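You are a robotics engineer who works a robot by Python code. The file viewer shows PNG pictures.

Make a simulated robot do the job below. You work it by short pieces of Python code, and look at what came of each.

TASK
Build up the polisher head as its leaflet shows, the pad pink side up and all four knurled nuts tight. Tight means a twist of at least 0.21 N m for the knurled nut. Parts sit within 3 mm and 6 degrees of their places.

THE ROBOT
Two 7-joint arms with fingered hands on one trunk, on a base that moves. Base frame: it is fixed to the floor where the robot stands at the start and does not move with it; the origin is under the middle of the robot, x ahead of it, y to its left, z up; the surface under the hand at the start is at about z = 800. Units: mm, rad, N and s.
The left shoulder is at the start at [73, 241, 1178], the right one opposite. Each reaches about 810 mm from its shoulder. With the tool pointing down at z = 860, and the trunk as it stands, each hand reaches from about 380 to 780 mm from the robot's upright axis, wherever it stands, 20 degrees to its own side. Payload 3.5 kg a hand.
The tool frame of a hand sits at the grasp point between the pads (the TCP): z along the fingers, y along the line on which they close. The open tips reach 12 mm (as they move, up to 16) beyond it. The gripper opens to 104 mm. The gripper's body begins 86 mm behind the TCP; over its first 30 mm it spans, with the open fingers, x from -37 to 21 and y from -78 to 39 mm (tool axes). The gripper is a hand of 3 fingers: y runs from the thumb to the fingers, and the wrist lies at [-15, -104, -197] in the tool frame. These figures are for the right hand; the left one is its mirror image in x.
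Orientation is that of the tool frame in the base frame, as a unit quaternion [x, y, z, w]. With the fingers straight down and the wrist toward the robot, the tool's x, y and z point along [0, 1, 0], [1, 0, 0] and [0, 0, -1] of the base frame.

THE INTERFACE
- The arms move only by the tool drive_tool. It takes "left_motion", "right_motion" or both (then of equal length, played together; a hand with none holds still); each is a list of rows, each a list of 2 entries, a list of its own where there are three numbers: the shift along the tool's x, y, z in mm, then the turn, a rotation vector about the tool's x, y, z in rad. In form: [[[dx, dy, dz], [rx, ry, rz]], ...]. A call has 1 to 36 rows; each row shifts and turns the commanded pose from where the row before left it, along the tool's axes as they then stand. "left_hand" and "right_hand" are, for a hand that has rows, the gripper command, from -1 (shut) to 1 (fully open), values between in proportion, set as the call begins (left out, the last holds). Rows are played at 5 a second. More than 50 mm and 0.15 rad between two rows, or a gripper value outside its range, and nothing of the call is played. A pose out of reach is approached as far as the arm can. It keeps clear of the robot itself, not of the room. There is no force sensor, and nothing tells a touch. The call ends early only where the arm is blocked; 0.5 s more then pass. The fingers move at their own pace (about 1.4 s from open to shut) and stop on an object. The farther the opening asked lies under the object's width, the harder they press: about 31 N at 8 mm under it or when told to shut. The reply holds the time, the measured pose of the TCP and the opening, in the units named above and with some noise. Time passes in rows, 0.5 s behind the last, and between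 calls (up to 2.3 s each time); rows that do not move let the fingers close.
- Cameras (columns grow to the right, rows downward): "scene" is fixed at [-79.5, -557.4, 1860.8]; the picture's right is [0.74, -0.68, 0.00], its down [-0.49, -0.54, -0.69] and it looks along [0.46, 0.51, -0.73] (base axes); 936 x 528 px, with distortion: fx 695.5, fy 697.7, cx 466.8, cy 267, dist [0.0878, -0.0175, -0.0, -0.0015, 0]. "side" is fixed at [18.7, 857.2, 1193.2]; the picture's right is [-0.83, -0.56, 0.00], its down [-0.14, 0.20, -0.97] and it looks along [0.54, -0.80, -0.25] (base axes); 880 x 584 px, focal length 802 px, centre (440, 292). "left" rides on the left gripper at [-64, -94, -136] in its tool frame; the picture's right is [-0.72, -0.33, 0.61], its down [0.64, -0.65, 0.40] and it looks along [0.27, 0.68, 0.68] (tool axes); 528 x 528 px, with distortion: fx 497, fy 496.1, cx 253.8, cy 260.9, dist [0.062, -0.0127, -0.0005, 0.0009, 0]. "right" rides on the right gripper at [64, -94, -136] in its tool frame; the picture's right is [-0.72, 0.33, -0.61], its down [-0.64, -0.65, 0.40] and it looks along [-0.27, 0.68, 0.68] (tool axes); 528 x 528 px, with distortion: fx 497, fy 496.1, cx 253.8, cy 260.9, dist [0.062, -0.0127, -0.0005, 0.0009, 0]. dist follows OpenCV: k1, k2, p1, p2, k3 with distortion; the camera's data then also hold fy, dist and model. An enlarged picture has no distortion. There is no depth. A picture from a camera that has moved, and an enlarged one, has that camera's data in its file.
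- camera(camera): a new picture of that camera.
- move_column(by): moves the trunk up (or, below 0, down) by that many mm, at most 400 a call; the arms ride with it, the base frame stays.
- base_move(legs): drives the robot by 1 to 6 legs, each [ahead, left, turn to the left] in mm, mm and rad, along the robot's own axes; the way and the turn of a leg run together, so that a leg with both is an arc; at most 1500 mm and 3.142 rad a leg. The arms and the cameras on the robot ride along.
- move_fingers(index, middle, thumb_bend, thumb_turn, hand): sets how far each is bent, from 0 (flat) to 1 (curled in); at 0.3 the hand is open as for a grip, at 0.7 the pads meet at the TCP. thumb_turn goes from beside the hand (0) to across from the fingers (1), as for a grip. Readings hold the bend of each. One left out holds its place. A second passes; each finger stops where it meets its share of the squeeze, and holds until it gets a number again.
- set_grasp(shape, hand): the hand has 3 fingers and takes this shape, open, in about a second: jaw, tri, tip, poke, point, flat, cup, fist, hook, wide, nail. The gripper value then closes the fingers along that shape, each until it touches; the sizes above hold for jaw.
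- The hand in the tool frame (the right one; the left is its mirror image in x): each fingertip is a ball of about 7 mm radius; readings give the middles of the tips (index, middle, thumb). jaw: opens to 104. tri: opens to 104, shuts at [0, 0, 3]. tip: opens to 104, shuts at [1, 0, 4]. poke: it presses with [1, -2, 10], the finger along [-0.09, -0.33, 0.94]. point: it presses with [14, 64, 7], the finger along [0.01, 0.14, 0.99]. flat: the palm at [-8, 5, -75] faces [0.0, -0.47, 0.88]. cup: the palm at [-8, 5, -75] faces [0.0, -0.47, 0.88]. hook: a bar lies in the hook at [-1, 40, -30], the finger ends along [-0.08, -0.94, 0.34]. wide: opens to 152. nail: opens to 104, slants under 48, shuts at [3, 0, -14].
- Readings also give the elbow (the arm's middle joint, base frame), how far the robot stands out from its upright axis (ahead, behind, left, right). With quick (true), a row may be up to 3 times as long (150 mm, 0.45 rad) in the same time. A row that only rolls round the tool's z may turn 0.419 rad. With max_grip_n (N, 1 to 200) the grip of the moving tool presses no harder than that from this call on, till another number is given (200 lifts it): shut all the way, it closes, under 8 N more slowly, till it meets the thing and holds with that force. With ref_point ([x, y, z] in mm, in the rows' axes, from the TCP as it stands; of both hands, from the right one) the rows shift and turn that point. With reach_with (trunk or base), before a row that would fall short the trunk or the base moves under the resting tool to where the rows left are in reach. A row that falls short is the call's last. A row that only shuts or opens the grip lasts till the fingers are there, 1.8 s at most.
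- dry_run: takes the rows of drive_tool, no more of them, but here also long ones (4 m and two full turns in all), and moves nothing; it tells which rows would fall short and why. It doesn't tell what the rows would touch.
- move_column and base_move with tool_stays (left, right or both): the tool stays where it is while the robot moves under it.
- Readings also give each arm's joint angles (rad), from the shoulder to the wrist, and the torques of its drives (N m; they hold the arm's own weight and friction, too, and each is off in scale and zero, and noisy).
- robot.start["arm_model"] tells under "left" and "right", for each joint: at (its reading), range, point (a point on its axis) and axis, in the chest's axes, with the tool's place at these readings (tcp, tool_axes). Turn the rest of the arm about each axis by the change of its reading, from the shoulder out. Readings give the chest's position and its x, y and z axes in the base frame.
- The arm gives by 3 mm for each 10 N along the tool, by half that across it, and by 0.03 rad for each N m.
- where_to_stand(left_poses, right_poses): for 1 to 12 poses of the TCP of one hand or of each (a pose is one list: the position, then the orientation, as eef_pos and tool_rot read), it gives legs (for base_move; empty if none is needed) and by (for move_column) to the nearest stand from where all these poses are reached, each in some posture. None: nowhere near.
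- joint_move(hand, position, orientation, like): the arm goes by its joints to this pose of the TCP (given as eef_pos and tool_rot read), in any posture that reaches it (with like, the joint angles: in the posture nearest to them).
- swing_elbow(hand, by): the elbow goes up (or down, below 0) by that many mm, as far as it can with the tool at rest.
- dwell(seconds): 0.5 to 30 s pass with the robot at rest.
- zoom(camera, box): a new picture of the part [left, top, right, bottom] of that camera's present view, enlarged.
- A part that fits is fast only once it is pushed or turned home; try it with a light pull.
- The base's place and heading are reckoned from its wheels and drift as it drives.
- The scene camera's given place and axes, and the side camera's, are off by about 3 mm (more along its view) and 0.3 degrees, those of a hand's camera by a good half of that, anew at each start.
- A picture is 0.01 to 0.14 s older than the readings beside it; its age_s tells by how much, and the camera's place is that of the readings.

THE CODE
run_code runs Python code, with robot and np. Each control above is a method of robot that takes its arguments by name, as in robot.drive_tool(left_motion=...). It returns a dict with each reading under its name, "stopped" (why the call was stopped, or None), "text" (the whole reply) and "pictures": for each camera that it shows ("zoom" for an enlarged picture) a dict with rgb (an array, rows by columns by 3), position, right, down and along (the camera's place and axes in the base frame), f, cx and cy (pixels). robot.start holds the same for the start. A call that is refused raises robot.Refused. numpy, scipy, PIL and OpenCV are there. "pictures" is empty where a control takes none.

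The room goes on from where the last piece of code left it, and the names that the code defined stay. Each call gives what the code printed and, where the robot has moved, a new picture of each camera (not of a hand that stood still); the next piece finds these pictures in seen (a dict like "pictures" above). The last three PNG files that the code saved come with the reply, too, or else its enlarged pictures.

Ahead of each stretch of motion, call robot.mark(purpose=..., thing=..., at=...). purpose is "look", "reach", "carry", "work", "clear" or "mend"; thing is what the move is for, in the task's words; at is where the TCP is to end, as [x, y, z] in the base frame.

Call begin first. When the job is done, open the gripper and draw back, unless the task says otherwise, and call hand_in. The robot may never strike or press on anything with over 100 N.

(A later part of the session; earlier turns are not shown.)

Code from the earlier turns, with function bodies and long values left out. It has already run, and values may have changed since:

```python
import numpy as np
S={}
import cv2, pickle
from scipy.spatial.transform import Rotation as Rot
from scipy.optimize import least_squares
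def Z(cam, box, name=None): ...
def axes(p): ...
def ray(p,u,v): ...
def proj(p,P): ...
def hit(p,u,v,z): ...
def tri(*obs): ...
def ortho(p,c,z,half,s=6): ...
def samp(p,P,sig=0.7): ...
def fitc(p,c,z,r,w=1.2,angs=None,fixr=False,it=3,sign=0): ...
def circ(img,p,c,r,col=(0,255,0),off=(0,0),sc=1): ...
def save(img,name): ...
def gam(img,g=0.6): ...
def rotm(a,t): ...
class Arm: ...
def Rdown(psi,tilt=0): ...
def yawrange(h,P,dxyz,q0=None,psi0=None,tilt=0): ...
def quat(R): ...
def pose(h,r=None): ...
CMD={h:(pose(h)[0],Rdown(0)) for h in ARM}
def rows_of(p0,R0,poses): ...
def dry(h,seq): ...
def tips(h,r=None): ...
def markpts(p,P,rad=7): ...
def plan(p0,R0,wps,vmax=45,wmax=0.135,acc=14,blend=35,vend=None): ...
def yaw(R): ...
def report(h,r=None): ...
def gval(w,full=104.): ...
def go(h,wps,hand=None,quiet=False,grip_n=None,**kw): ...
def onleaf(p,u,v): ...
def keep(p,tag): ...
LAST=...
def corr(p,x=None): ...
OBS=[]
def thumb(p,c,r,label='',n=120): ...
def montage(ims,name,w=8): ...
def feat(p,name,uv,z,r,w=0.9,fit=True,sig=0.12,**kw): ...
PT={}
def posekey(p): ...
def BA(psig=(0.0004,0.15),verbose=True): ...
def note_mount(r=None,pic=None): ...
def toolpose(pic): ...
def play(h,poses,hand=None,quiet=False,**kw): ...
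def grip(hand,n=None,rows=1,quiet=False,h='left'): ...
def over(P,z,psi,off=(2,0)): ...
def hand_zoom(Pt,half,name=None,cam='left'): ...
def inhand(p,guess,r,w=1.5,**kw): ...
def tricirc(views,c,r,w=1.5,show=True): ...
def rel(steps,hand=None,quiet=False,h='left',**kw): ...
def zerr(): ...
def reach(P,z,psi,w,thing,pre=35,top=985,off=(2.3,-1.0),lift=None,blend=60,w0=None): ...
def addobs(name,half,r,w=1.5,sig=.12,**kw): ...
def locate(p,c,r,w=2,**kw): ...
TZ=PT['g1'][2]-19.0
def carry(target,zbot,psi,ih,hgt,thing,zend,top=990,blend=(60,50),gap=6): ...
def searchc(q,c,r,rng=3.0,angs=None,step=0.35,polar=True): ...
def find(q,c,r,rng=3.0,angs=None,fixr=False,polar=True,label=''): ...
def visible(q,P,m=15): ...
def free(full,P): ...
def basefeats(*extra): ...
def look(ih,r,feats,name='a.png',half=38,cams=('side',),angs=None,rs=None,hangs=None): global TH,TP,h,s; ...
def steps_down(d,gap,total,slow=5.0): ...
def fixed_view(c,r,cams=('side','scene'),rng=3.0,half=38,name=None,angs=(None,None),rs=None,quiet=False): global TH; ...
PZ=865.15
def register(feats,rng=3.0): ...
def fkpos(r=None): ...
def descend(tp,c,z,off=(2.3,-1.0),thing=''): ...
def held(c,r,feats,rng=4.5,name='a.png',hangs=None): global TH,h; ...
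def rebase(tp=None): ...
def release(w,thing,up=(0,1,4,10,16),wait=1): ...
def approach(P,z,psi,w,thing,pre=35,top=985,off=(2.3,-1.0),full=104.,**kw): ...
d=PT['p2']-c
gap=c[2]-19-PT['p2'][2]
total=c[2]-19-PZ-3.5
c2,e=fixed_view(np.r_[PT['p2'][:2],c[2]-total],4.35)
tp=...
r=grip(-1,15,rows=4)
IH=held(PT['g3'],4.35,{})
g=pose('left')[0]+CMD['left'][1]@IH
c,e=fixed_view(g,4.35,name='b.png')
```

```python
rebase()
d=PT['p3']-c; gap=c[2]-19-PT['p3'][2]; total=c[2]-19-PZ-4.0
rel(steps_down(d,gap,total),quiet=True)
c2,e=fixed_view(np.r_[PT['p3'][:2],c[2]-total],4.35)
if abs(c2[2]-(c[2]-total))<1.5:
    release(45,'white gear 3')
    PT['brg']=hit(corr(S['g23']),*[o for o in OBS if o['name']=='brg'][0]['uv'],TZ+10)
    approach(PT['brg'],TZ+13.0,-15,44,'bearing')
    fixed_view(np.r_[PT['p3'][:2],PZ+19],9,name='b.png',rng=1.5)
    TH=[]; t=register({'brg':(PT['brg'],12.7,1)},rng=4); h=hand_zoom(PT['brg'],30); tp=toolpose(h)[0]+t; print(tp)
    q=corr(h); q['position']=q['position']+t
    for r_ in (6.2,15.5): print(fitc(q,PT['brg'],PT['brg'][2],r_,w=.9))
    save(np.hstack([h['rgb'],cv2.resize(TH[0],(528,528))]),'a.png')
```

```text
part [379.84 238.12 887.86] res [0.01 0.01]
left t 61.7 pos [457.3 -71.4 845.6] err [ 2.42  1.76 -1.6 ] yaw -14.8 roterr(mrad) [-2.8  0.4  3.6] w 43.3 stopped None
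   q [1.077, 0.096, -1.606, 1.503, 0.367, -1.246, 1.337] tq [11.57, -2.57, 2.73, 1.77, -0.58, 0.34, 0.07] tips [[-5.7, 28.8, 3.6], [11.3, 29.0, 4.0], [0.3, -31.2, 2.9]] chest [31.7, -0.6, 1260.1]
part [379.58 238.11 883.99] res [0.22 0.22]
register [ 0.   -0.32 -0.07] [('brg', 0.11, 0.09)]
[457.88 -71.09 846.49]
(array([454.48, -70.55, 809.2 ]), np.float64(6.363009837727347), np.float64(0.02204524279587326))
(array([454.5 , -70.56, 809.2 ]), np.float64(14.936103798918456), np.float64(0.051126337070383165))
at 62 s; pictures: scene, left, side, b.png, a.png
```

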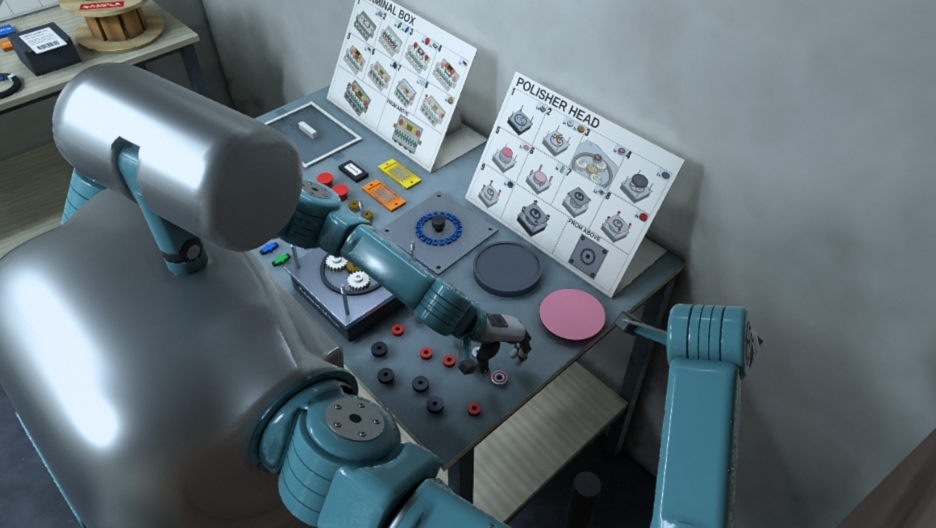

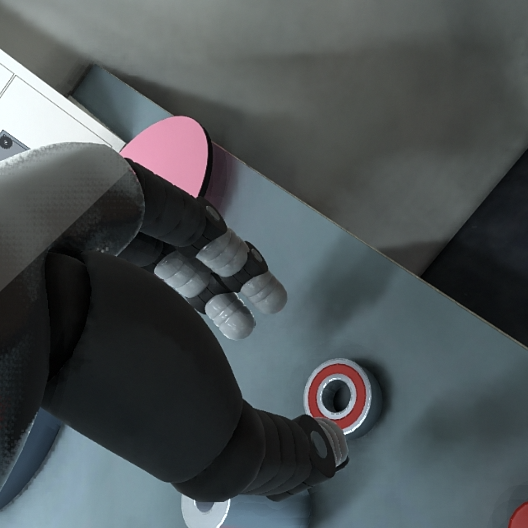

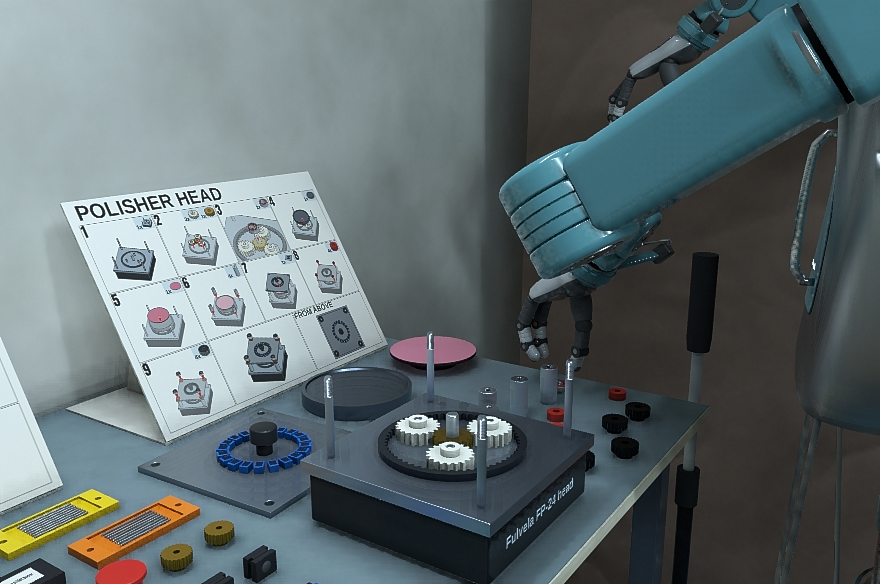

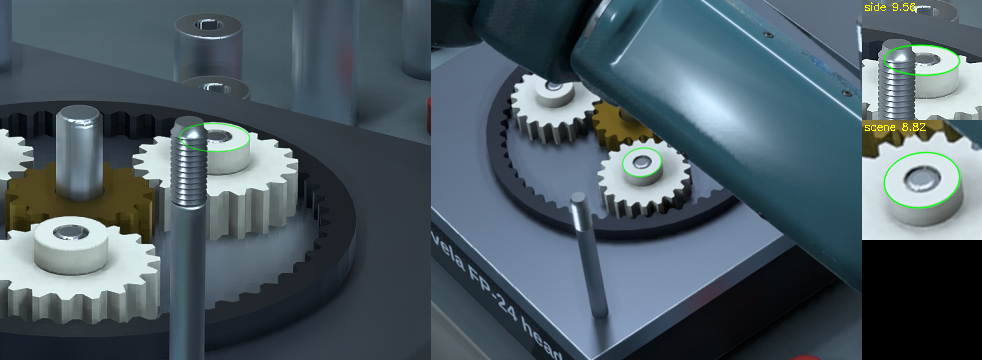

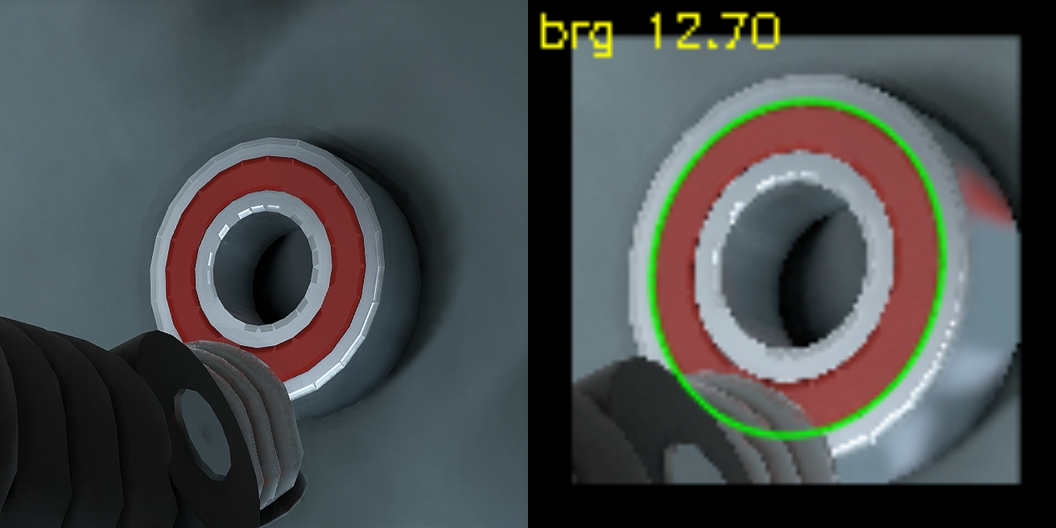

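```python
descend(tp,PT['brg'],TZ+12.4,thing='bearing')
r=grip(-1,15,rows=4)
IH=held(PT['brg'],8.5,{})
assert 22<r['left_gripper_width']<31
carry(PT['pC'],PT['pC'][2],-26,IH,10,'bearing',890,gap=7)
g=pose('left')[0]+CMD['left'][1]@IH
c,e=fixed_view(g,8.5,name='b.png'); print('to pin',PT['pC']-c)
```

```text
descend by [ -3.    -2.07 -34.9 ]
left t 64.4 pos [453.8 -72.8 812.1] err [-1.08  0.36  0.5 ] yaw -14.8 roterr(mrad) [-2.8  0.4  3.6] w 19.1 stopped None
   q [1.03, 0.068, -1.646, 1.408, 0.319, -1.169, 1.363] tq [10.88, -2.54, 2.24, 1.56, -0.5, 0.27, 0.09] tips [[-6.6, 14.4, 4.0], [11.5, 17.8, 3.7], [-0.2, -18.9, 3.6]] chest [31.6, -0.6, 1260.6]
register [0. 0. 0.] []
held [452.72 -70.2  809.2 ] 8.52 0.05 tool [453.33 -73.61 810.73] err [-1.56 -0.45 -0.87] inhand [ 3.15 -1.46  1.52]
Traceback (most recent call last):
  File "code44", line 5, in <module>
    assert 22<r['left_gripper_width']<31
           ^^^^^^^^^^^^^^^^^^^^^^^^^^^^^
AssertionError
at 64 s; pictures: scene, left, side, a.png
```

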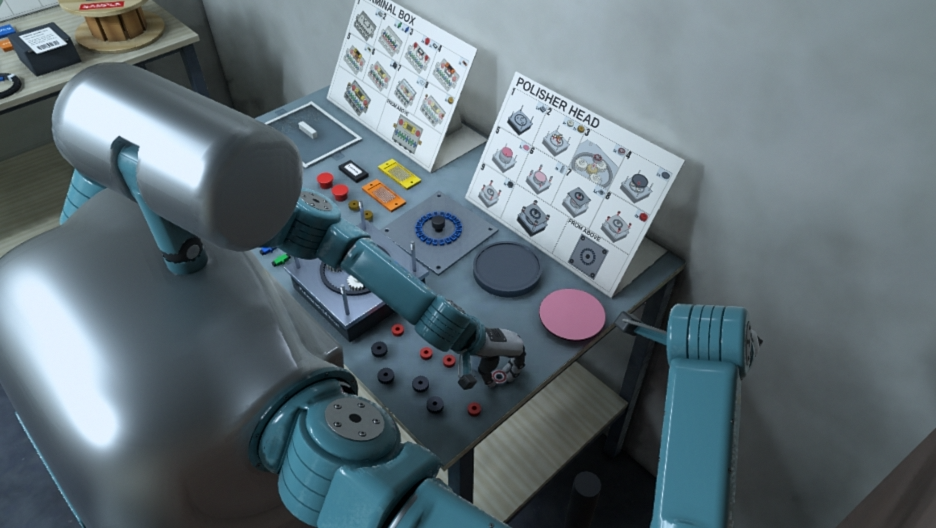

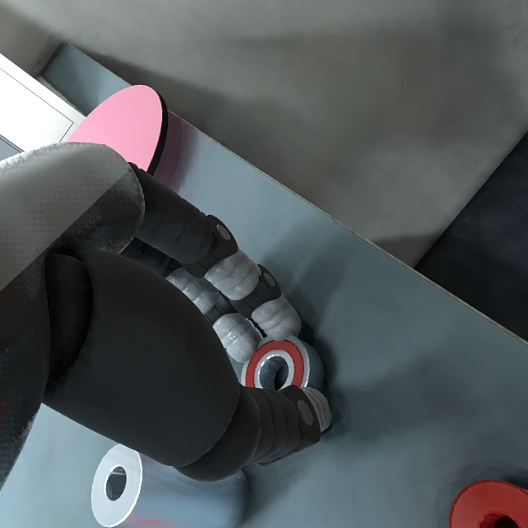

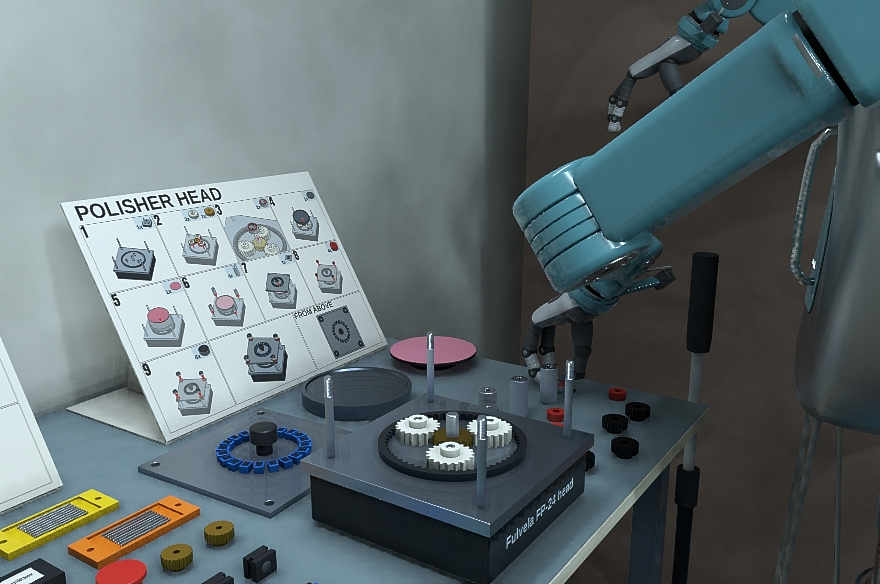

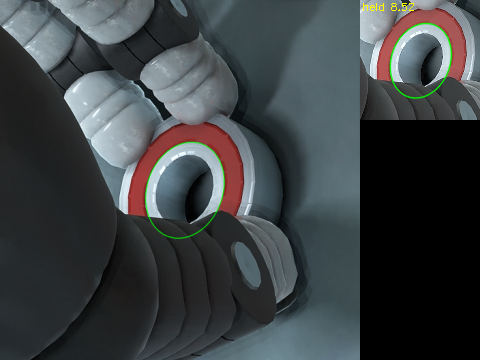

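```python
sc=hand_zoom(PT['brg'],25,None,'scene'); s=hand_zoom(PT['brg']+[0,0,10],25,None,'side'); h=hand_zoom(PT['brg'],24)
TH=[]; print(find(corr(sc),PT['brg'],8.5,4), find(corr(sc),PT['brg'],12.7,4))
up=lambda a:cv2.resize(a[a.shape[0]//2-150:a.shape[0]//2+150,a.shape[1]//2-150:a.shape[1]//2+150],(528,528),interpolation=cv2.INTER_CUBIC)
save(np.hstack([gam(up(sc['rgb']),.7),gam(up(s['rgb']),.7),h['rgb']]),'a.png'); print(LAST['left_bend'])
```

```text
(array([455.38, -69.42, 809.2 ]), np.float64(8.72148688829297), np.float64(0.05207027284076095)) (array([455.37, -69.4 , 809.2 ]), np.float64(12.686803189315368), np.float64(0.0745229090463018))
[0.64, 0.62, 0.62, 1.0]
at 64 s; pictures: a.png
```

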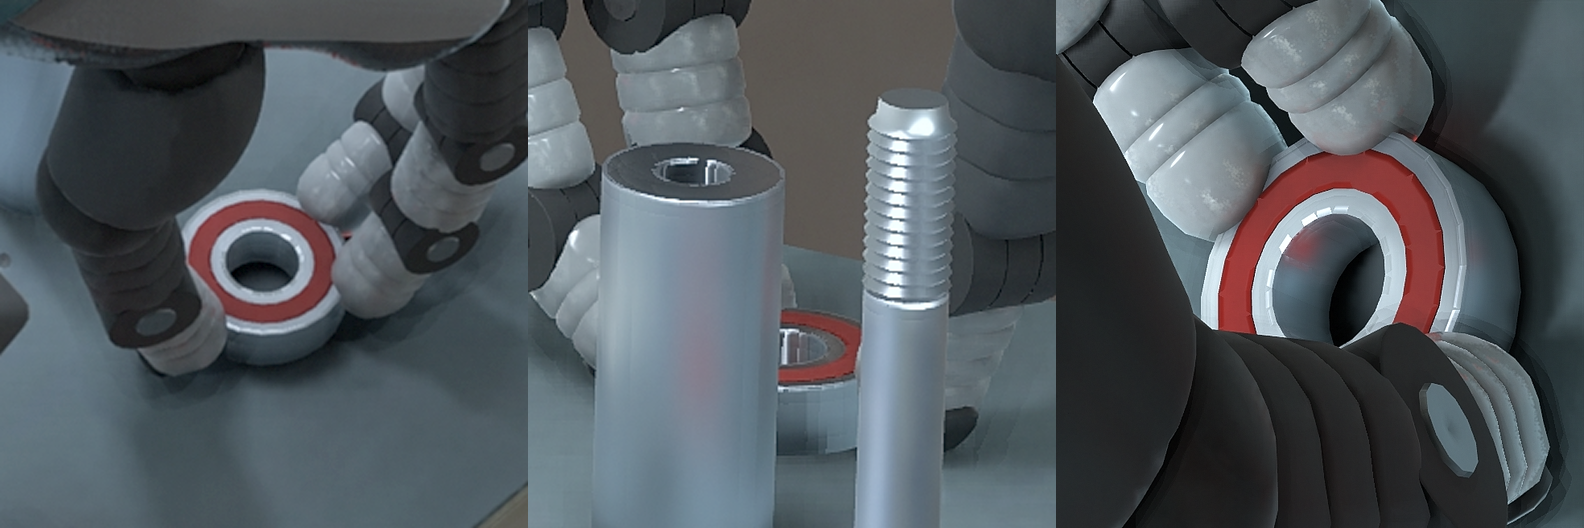

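```python
rebase(CMD['left'][0]+[1.2,0.6,0.6]); IH=np.array([2.9,-0.3,2.0])
carry(PT['pC'],PT['pC'][2],-26,IH,10,'bearing',890,gap=7)
g=pose('left')[0]+CMD['left'][1]@IH
c,e=fixed_view(g,8.6,name='b.png',half=30); print('to pin',PT['pC']-c)
```

```text
left t 68.0 pos [396.6 269.8 915.9] err [-1.34  0.35 -1.24] yaw -25.8 roterr(mrad) [ 2.8 -0.6  2.9] w 17.8 stopped None
   q [0.997, 1.326, -1.41, 2.218, 0.716, -0.752, 0.724] tq [6.74, 3.46, 2.88, 1.55, -0.25, 0.61, 0.1] tips [[-5.5, 12.6, 3.3], [11.5, 17.8, 3.7], [0.3, -17.9, 3.0]] chest [30.7, 0.0, 1261.8]
part [400.39 275.56 912.02] res [0.05 0.05]
to pin [ -1.44  -3.37 -13.87]
at 68 s; pictures: scene, left, side, b.png
```

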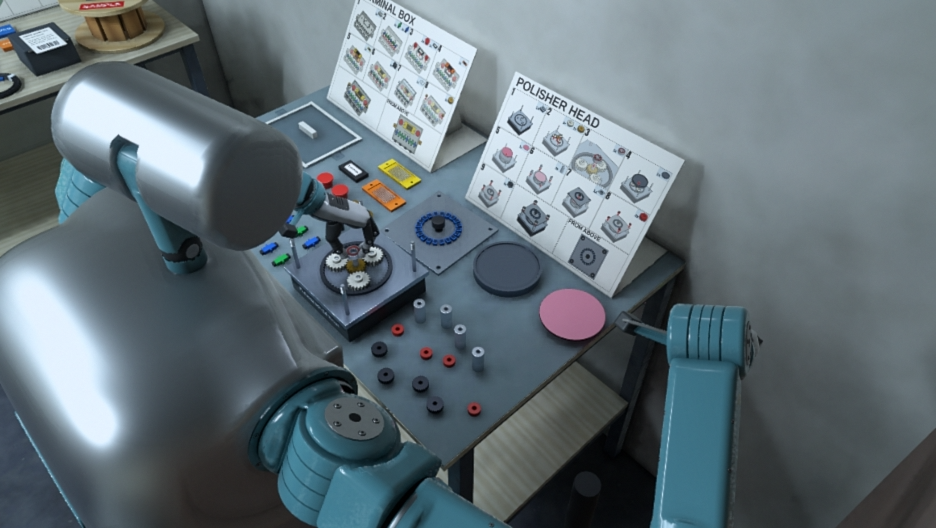

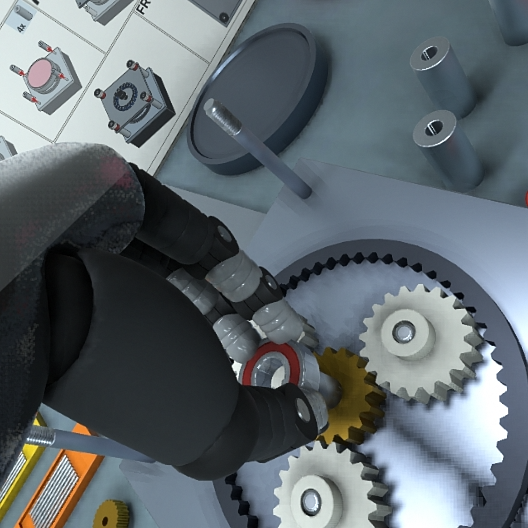

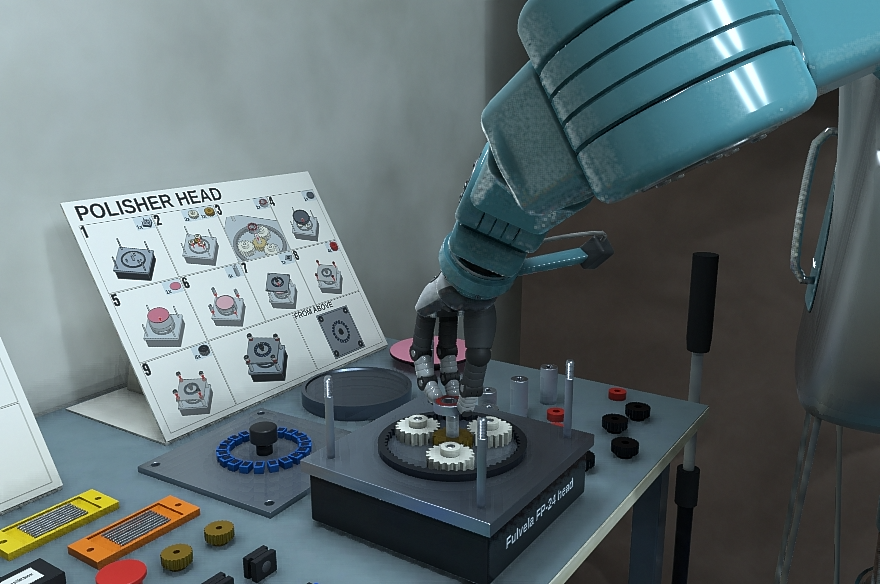

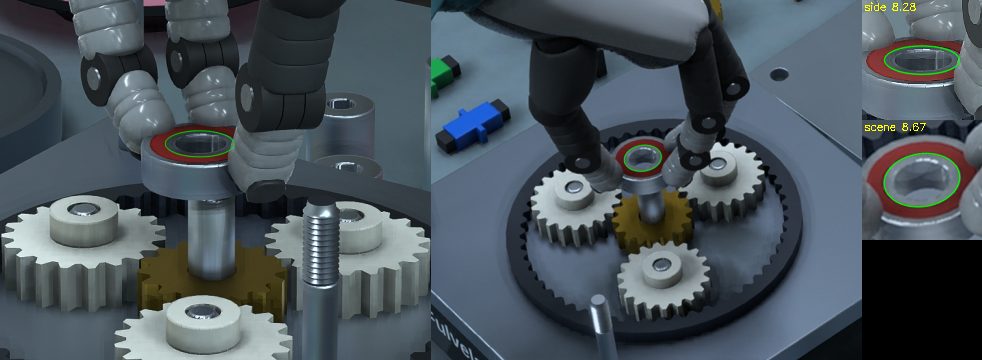

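```python
def edgepts(q,c,r,w=0.8,angs=None,R=np.eye(3)):
    th=np.radians(np.arange(0,360,4) if angs is None else np.array(angs)); rr=r+np.linspace(-w,w,49)
    U=np.stack([np.cos(th),np.sin(th),0*th],1)@R.T; P=c+U[:,None]*rr[None,:,None]
    G=np.linalg.norm(np.gradient(samp(q,P),axis=1),axis=2); j=G.argmax(1)
    return proj(q,P[np.arange(len(th)),j]),np.sqrt(np.clip(G.max(1)/np.median(G.max(1)),0,1.3))
def fit3d(qs,c,radii,w=0.9,it=4,angs=None):
    x=np.r_[c,0,0,radii]
    for k in range(it):
        Rm=Rot.from_rotvec([x[3],x[4],0]).as_matrix(); data=[]
        for n,q in enumerate(qs):
            for i in range(len(radii)):
                uv,wt=edgepts(q,x[:3],x[5+i],w,None if angs is None else angs[n],Rm); D=np.stack([(uv[:,0]-q['cx'])/q['f'],(uv[:,1]-q['cy'])/q['f'],np.ones(len(uv))],1)@axes(q)
                data.append((np.array(q['position']),D,wt,i))
        def f(x):
            nrm=Rot.from_rotvec([x[3],x[4],0]).apply([0,0,1.]); out=[]
            for o,D,wt,i in data:
                P=o+D*(((x[:3]-o)@nrm)/(D@nrm))[:,None]; out.append(wt*(np.linalg.norm(P-x[:3],axis=1)-x[5+i]))
            return np.concatenate(out)
        s_=least_squares(f,x,loss='cauchy',f_scale=0.1); x=s_.x; w=max(w*.8,.55)
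    return x[:3],Rot.from_rotvec([x[3],x[4],0]).apply([0,0,1.]),x[5:],np.median(abs(s_.fun))
qs=[corr(hand_zoom(c,20,None,cm)) for cm in ('side','scene')]
cc,nn,rr,res=fit3d(qs,c,[8.55,12.7]); print(cc,nn.round(3).tolist(),np.degrees(np.arccos(nn[2])),rr,res)
save(np.hstack([qs[0]['rgb'][:526,200:680],qs[1]['rgb'][:,250:700]]),'a.png')
```

```text
[400.23 275.42 912.1 ] [0.022, -0.002, 1.0] 1.2755191715513958 [ 8.67 12.75] 0.1044142954664514
at 68 s; pictures: a.png
```

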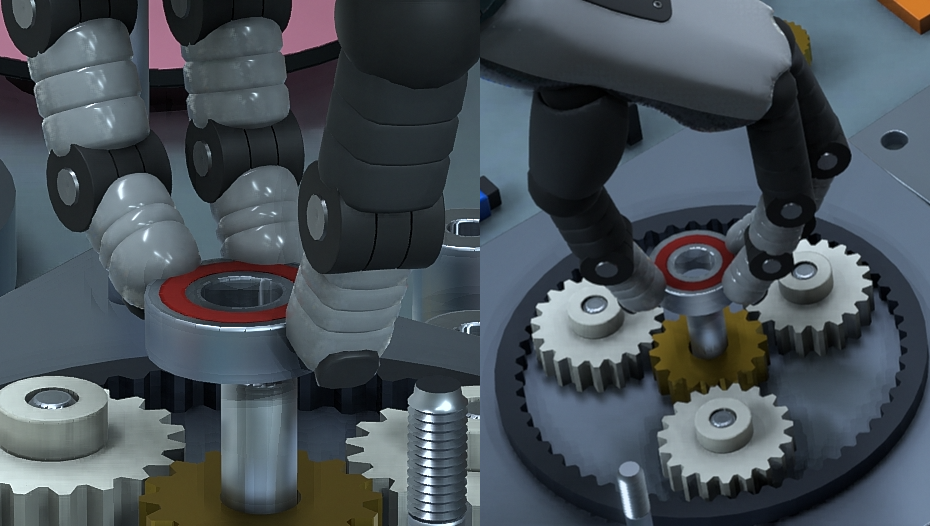

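```python
rebase()
d=PT['pC']-(cc-nn*10); rel([(d[0]*.6,d[1]*.6,-0.5),(d[0]*.4,d[1]*.4,-1.0)],quiet=True)
c,e=fixed_view(cc+[d[0],d[1],-1.5],8.6,half=25); d=PT['pC']-c+[0.2,0,0]; print(d)
assert np.linalg.norm(d[:2])<1.5
gap=c[2]-10-PT['pC'][2]; total=c[2]-10-(PZ+12.5)-1.0
st=steps_down(d,gap,total); print(np.array(st))
rel(st)
c2,e=fixed_view(np.r_[PT['pC'][:2],c[2]-total],8.6,half=25,name='a.png'); print('expected',c[2]-total)
```

```text
part [400.16 272.84 909.98] res [0.07 0.07]
[ -1.01  -0.65 -11.84]
[[-1.01 -0.65 -0.5 ]
 [ 0.    0.   -2.5 ]
 [ 0.    0.   -2.5 ]
 [ 0.    0.   -2.5 ]
 [ 0.    0.   -3.91]
 [ 0.    0.   -5.11]
 [ 0.    0.   -4.31]]
left t 70.4 pos [395.9 265.5 894.1] err [ 1.02 -0.57  1.37] yaw -25.8 roterr(mrad) [ 5.5 -1.3  2.9] w 17.7 stopped None
   q [1.009, 1.295, -1.489, 2.192, 0.623, -0.724, 0.792] tq [5.82, 2.87, 2.22, 2.32, 0.24, 0.82, 0.22] tips [[-5.5, 12.6, 3.3], [11.5, 17.8, 3.7], [1.2, -18.2, 2.7]] chest [32.3, -0.5, 1261.6]
part [398.93 272.04 890.94] res [0.31 0.31]
expected 888.65
at 70 s; pictures: scene, left, side, a.png
```

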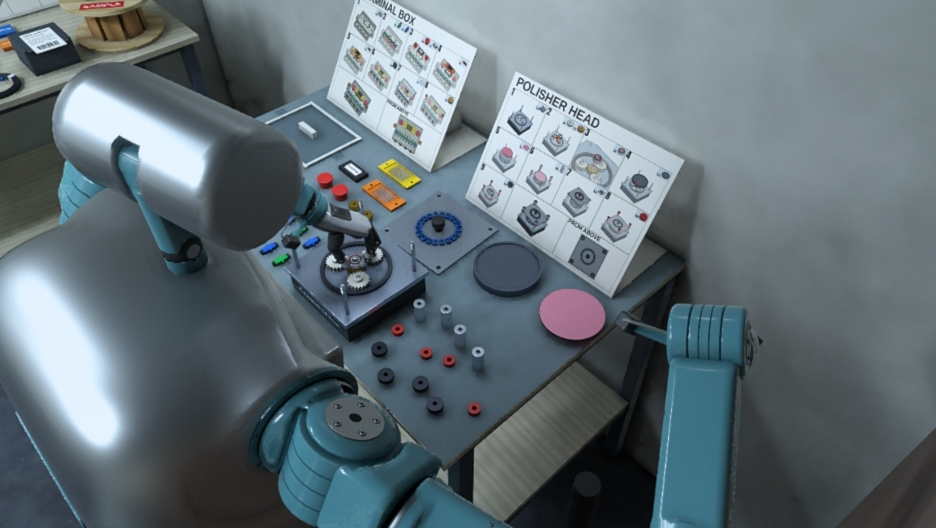

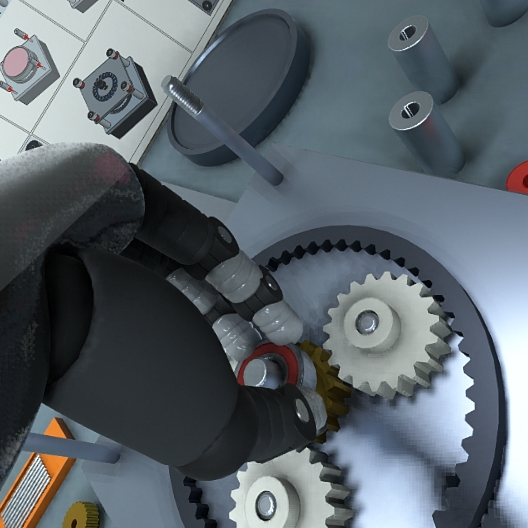

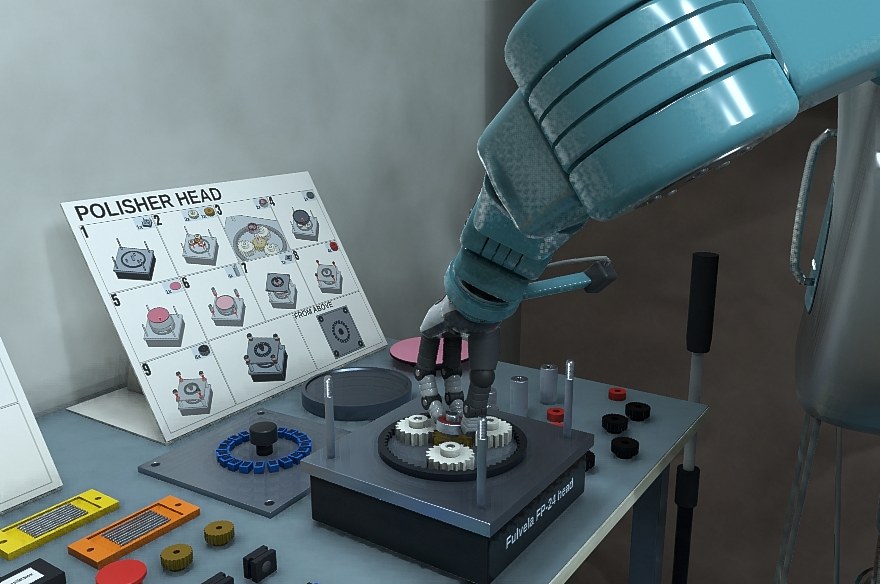

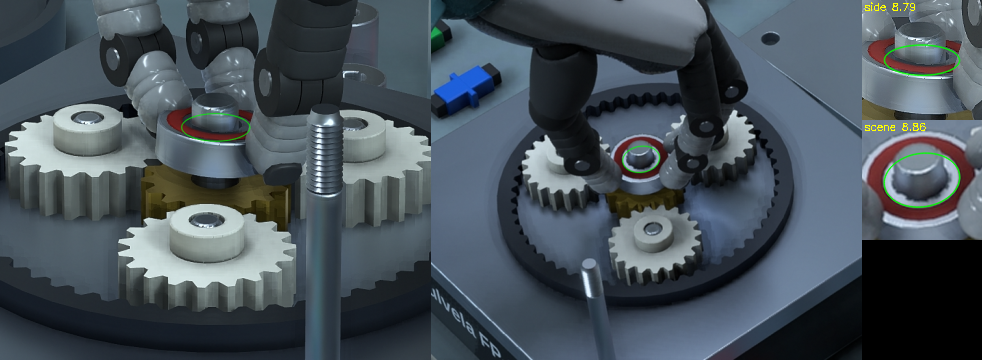

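```python
robot.mark(purpose='clear',thing='bearing',at=(CMD['left'][0]+[0,0,12]).tolist())
rel([(0,0,1),(0,0,0.5),(0,0,1.5),(0,0,4),(0,0,5)],hand=gval(36))
c2,e=fixed_view(np.r_[PT['pC'][:2],888],12.7,half=25,name='a.png')
```

```text
left t 71.9 pos [396.  264.7 906.5] err [ 1.12 -1.37  1.77] yaw -25.9 roterr(mrad) [ 5.5 -1.3  1.9] w 35.0 stopped None
   q [1.028, 1.309, -1.477, 2.217, 0.661, -0.744, 0.775] tq [7.66, 3.99, 2.9, 1.51, -0.1, 0.42, 0.05] tips [[-5.8, 24.6, 4.6], [11.1, 25.3, 4.1], [0.1, -26.4, 2.7]] chest [32.1, -0.7, 1261.6]
part [398.78 272.12 886.38] res [0.03 0.03]
at 72 s; pictures: scene, left, side, a.png
```

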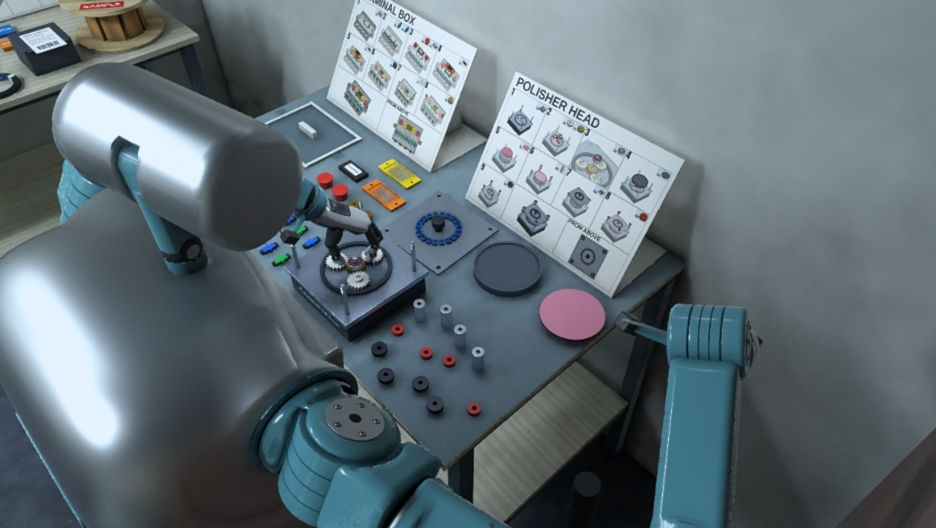

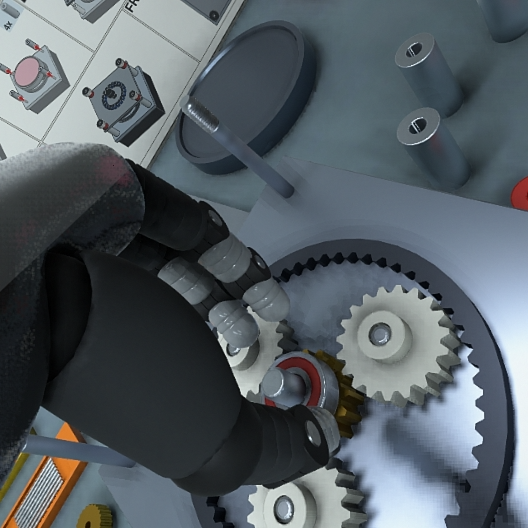

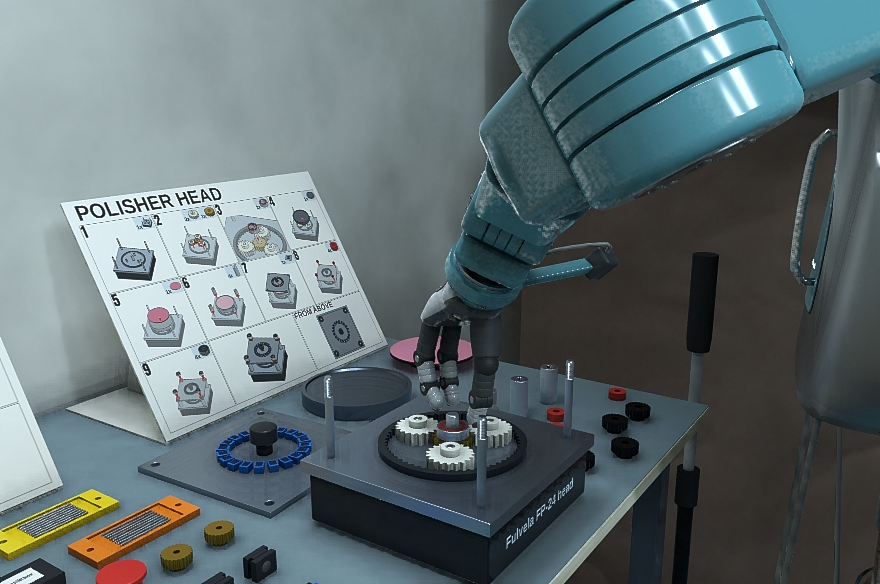

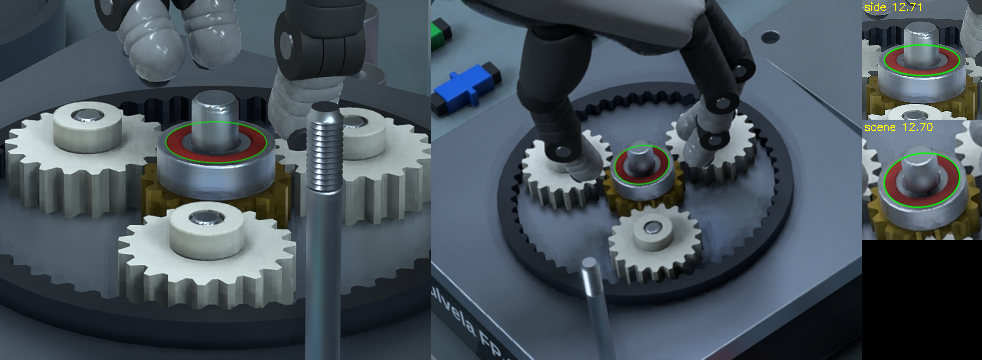

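```python
rebase()
BRG_TOP=886.6
q,R,wps=reach(PT['platen'],TZ-2,-15,100,'platen',pre=65,top=980,off=(1.5,0))
d=dry('left',[x[:2] for x in wps]+[(q,R)]); print(d['text'])
if 'short' not in d['text']:
    robot.mark(purpose='reach',thing='platen',at=q.tolist()); go('left',wps,hand=0.2)
    r=robot.set_grasp(shape='wide',hand='left'); LAST=r; report('left'); print(r['left_bend'])
    s=hand_zoom(PT['platen']+[0,0,40],95,None,'side'); tp=pose('left')[0]; save(markpts(corr(s),tips('left')),'a.png')
```

```text
every row is in reach
left fingertips at the last pose, as now bent (base frame): [[677.0, 93.0, 793.0], [681.0, 110.0, 793.0], [629.0, 112.0, 794.0]]
left t 75.1 pos [654.2 105.8 861.4] err [ 0.27 -0.33 -0.8 ] yaw -15.1 roterr(mrad) [ 0.4  2.8 -2. ] w 61.6 stopped None
   q [1.222, 0.234, -1.421, 0.845, 0.901, -0.737, 0.532] tq [16.1, -0.39, 2.28, 1.31, -0.11, 0.61, 0.07] tips [[-6.3, 37.8, 3.4], [11.2, 38.5, 3.7], [-0.2, -39.5, 2.5]] chest [32.1, -0.7, 1261.6]
left t 76.0 pos [654.3 106.  861.7] err [ 0.37 -0.13 -0.5 ] yaw -15.0 roterr(mrad) [-1.2  1.6  0.8] w 150.4 stopped None
   q [1.222, 0.236, -1.421, 0.846, 0.899, -0.737, 0.534] tq [15.96, -0.2, 2.23, 1.04, -0.13, 0.61, 0.11] tips [[-5.9, 81.0, -12.5], [11.0, 81.9, -10.5], [-0.6, -83.4, -13.7]] chest [32.1, -0.7, 1261.6]
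[0.15, 0.18, 0.0, 1.0]
at 76 s; pictures: scene, left, side, a.png
```

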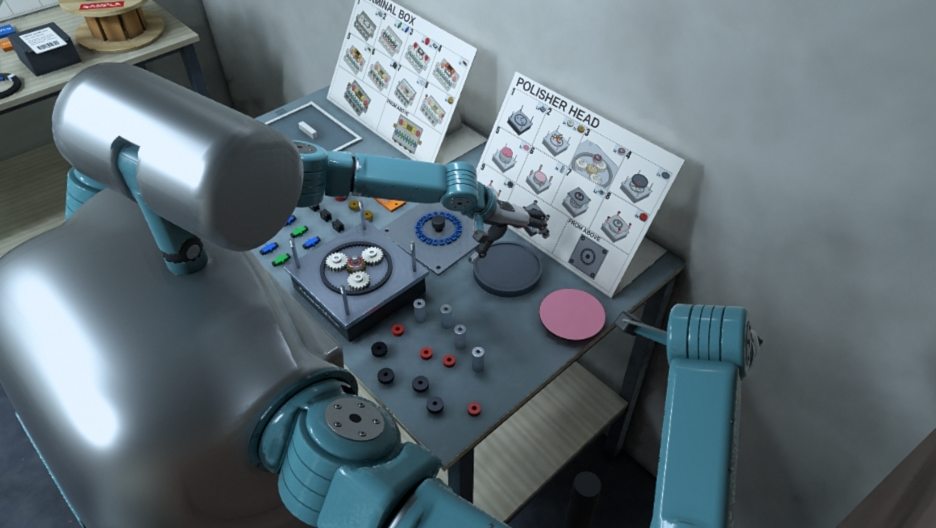

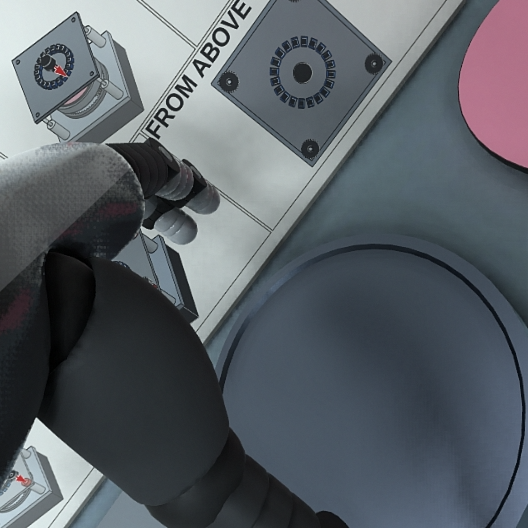

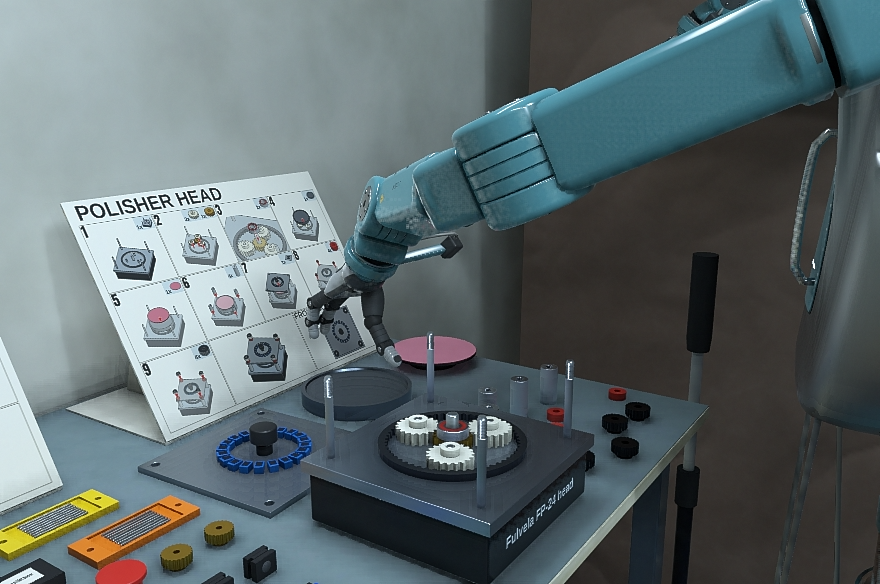

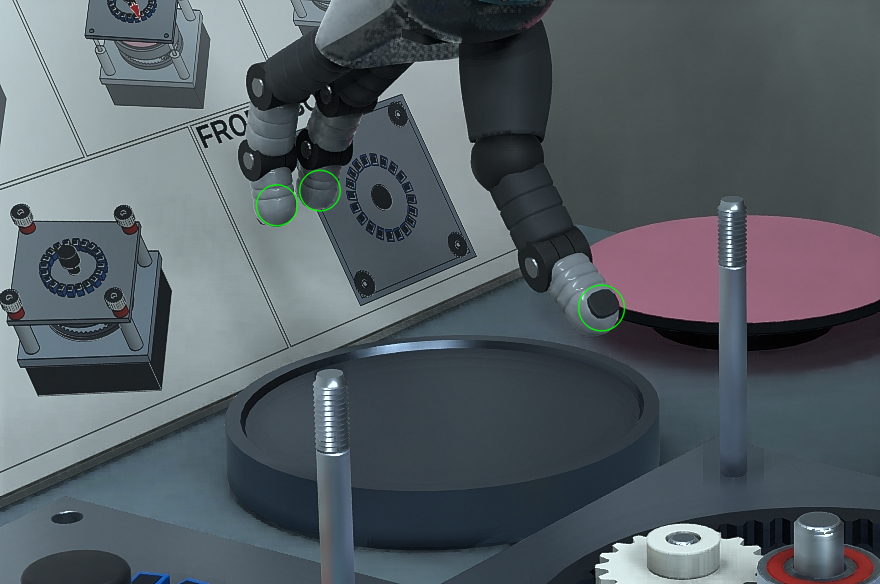

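```python
rebase(); tp,R=CMD['left']
sc=corr(hand_zoom(tp+[0,0,10],75,None,'scene'))
def ortho_plane(q,o,ex,ey,W,H,s=5):
    gx=(np.arange(int(W*s))+.5)/s-W/2; gy=(np.arange(int(H*s))+.5)/s-H/2
    P=o+gx[None,:,None]*ex+gy[:,None,None]*ey; uv=proj(q,P.reshape(-1,3))-.5; sh=P.shape[:2]
    return cv2.remap(q['rgb'],uv[:,0].reshape(sh).astype('f4'),uv[:,1].reshape(sh).astype('f4'),cv2.INTER_CUBIC)
def toolview(q,x=-8,W=220,H=130,s=5,zc=-40):
    tp,R=CMD['left']; img=gam(ortho_plane(q,tp+R@[x,0,zc],R[:,1],R[:,2],W,H,s),.7).copy()
    for y in range(-100,101,20): cv2.line(img,(int((y+W/2)*s),0),(int((y+W/2)*s),12),(255,255,0),1); cv2.putText(img,str(y),(int((y+W/2)*s)-10,24),0,.4,(255,255,0),1)
    for z in range(-100,21,20): cv2.line(img,(0,int((z-zc+H/2)*s)),(12,int((z-zc+H/2)*s)),(255,255,0),1); cv2.putText(img,str(z),(14,int((z-zc+H/2)*s)+4),0,.4,(255,255,0),1)
    return img
save(toolview(sc),'a.png'); save(gam(sc['rgb'],.7),'b.png')
```

```text
at 76 s; pictures: a.png, b.png
```

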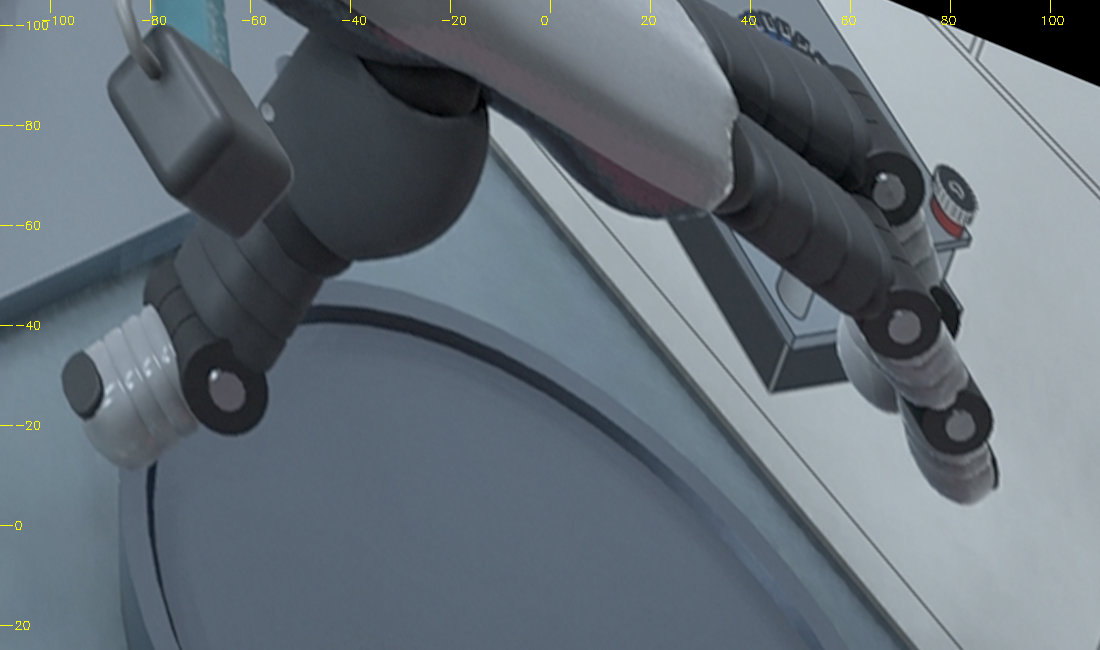

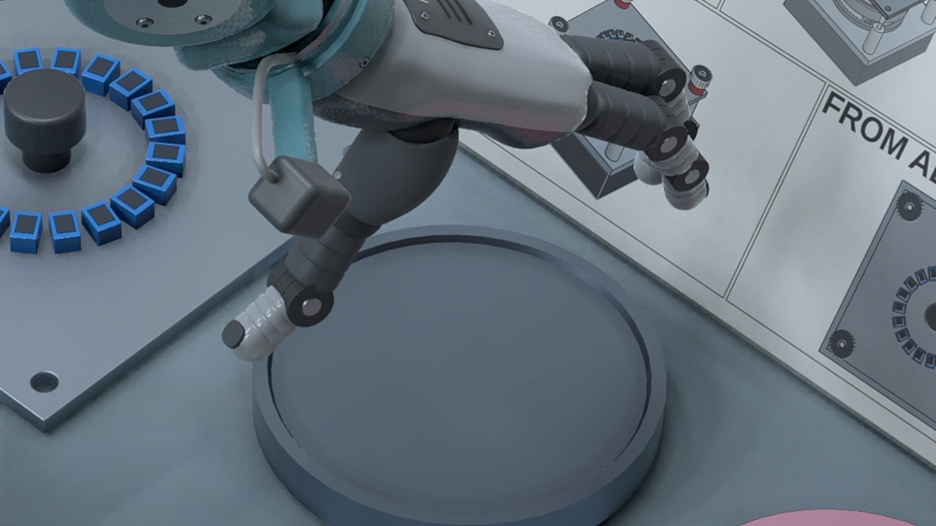

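```python
r=robot.move_fingers(index=0.04,middle=0.06,thumb_bend=0.17,hand='left'); LAST=r; report('left'); print(r['left_bend'])
sc=corr(hand_zoom(tp+[0,0,10],75,None,'scene')); save(toolview(sc,W=240),'a.png')
```

```text
left t 77.4 pos [654.3 106.1 861.7] err [-0.42 -0.73 -0.41] yaw -15.0 roterr(mrad) [-1.2  1.6  0.8] w 145.3 stopped None
   q [1.222, 0.236, -1.421, 0.846, 0.899, -0.737, 0.534] tq [15.95, -0.29, 2.19, 0.99, -0.1, 0.56, 0.1] tips [[-10.0, 90.1, -18.5], [11.3, 82.3, -4.4], [18.7, -66.6, -4.0]] chest [32.1, -0.7, 1261.6]
[0.06, 0.17, 0.25, 1.0]
at 77 s; pictures: scene, left, side, a.png
```

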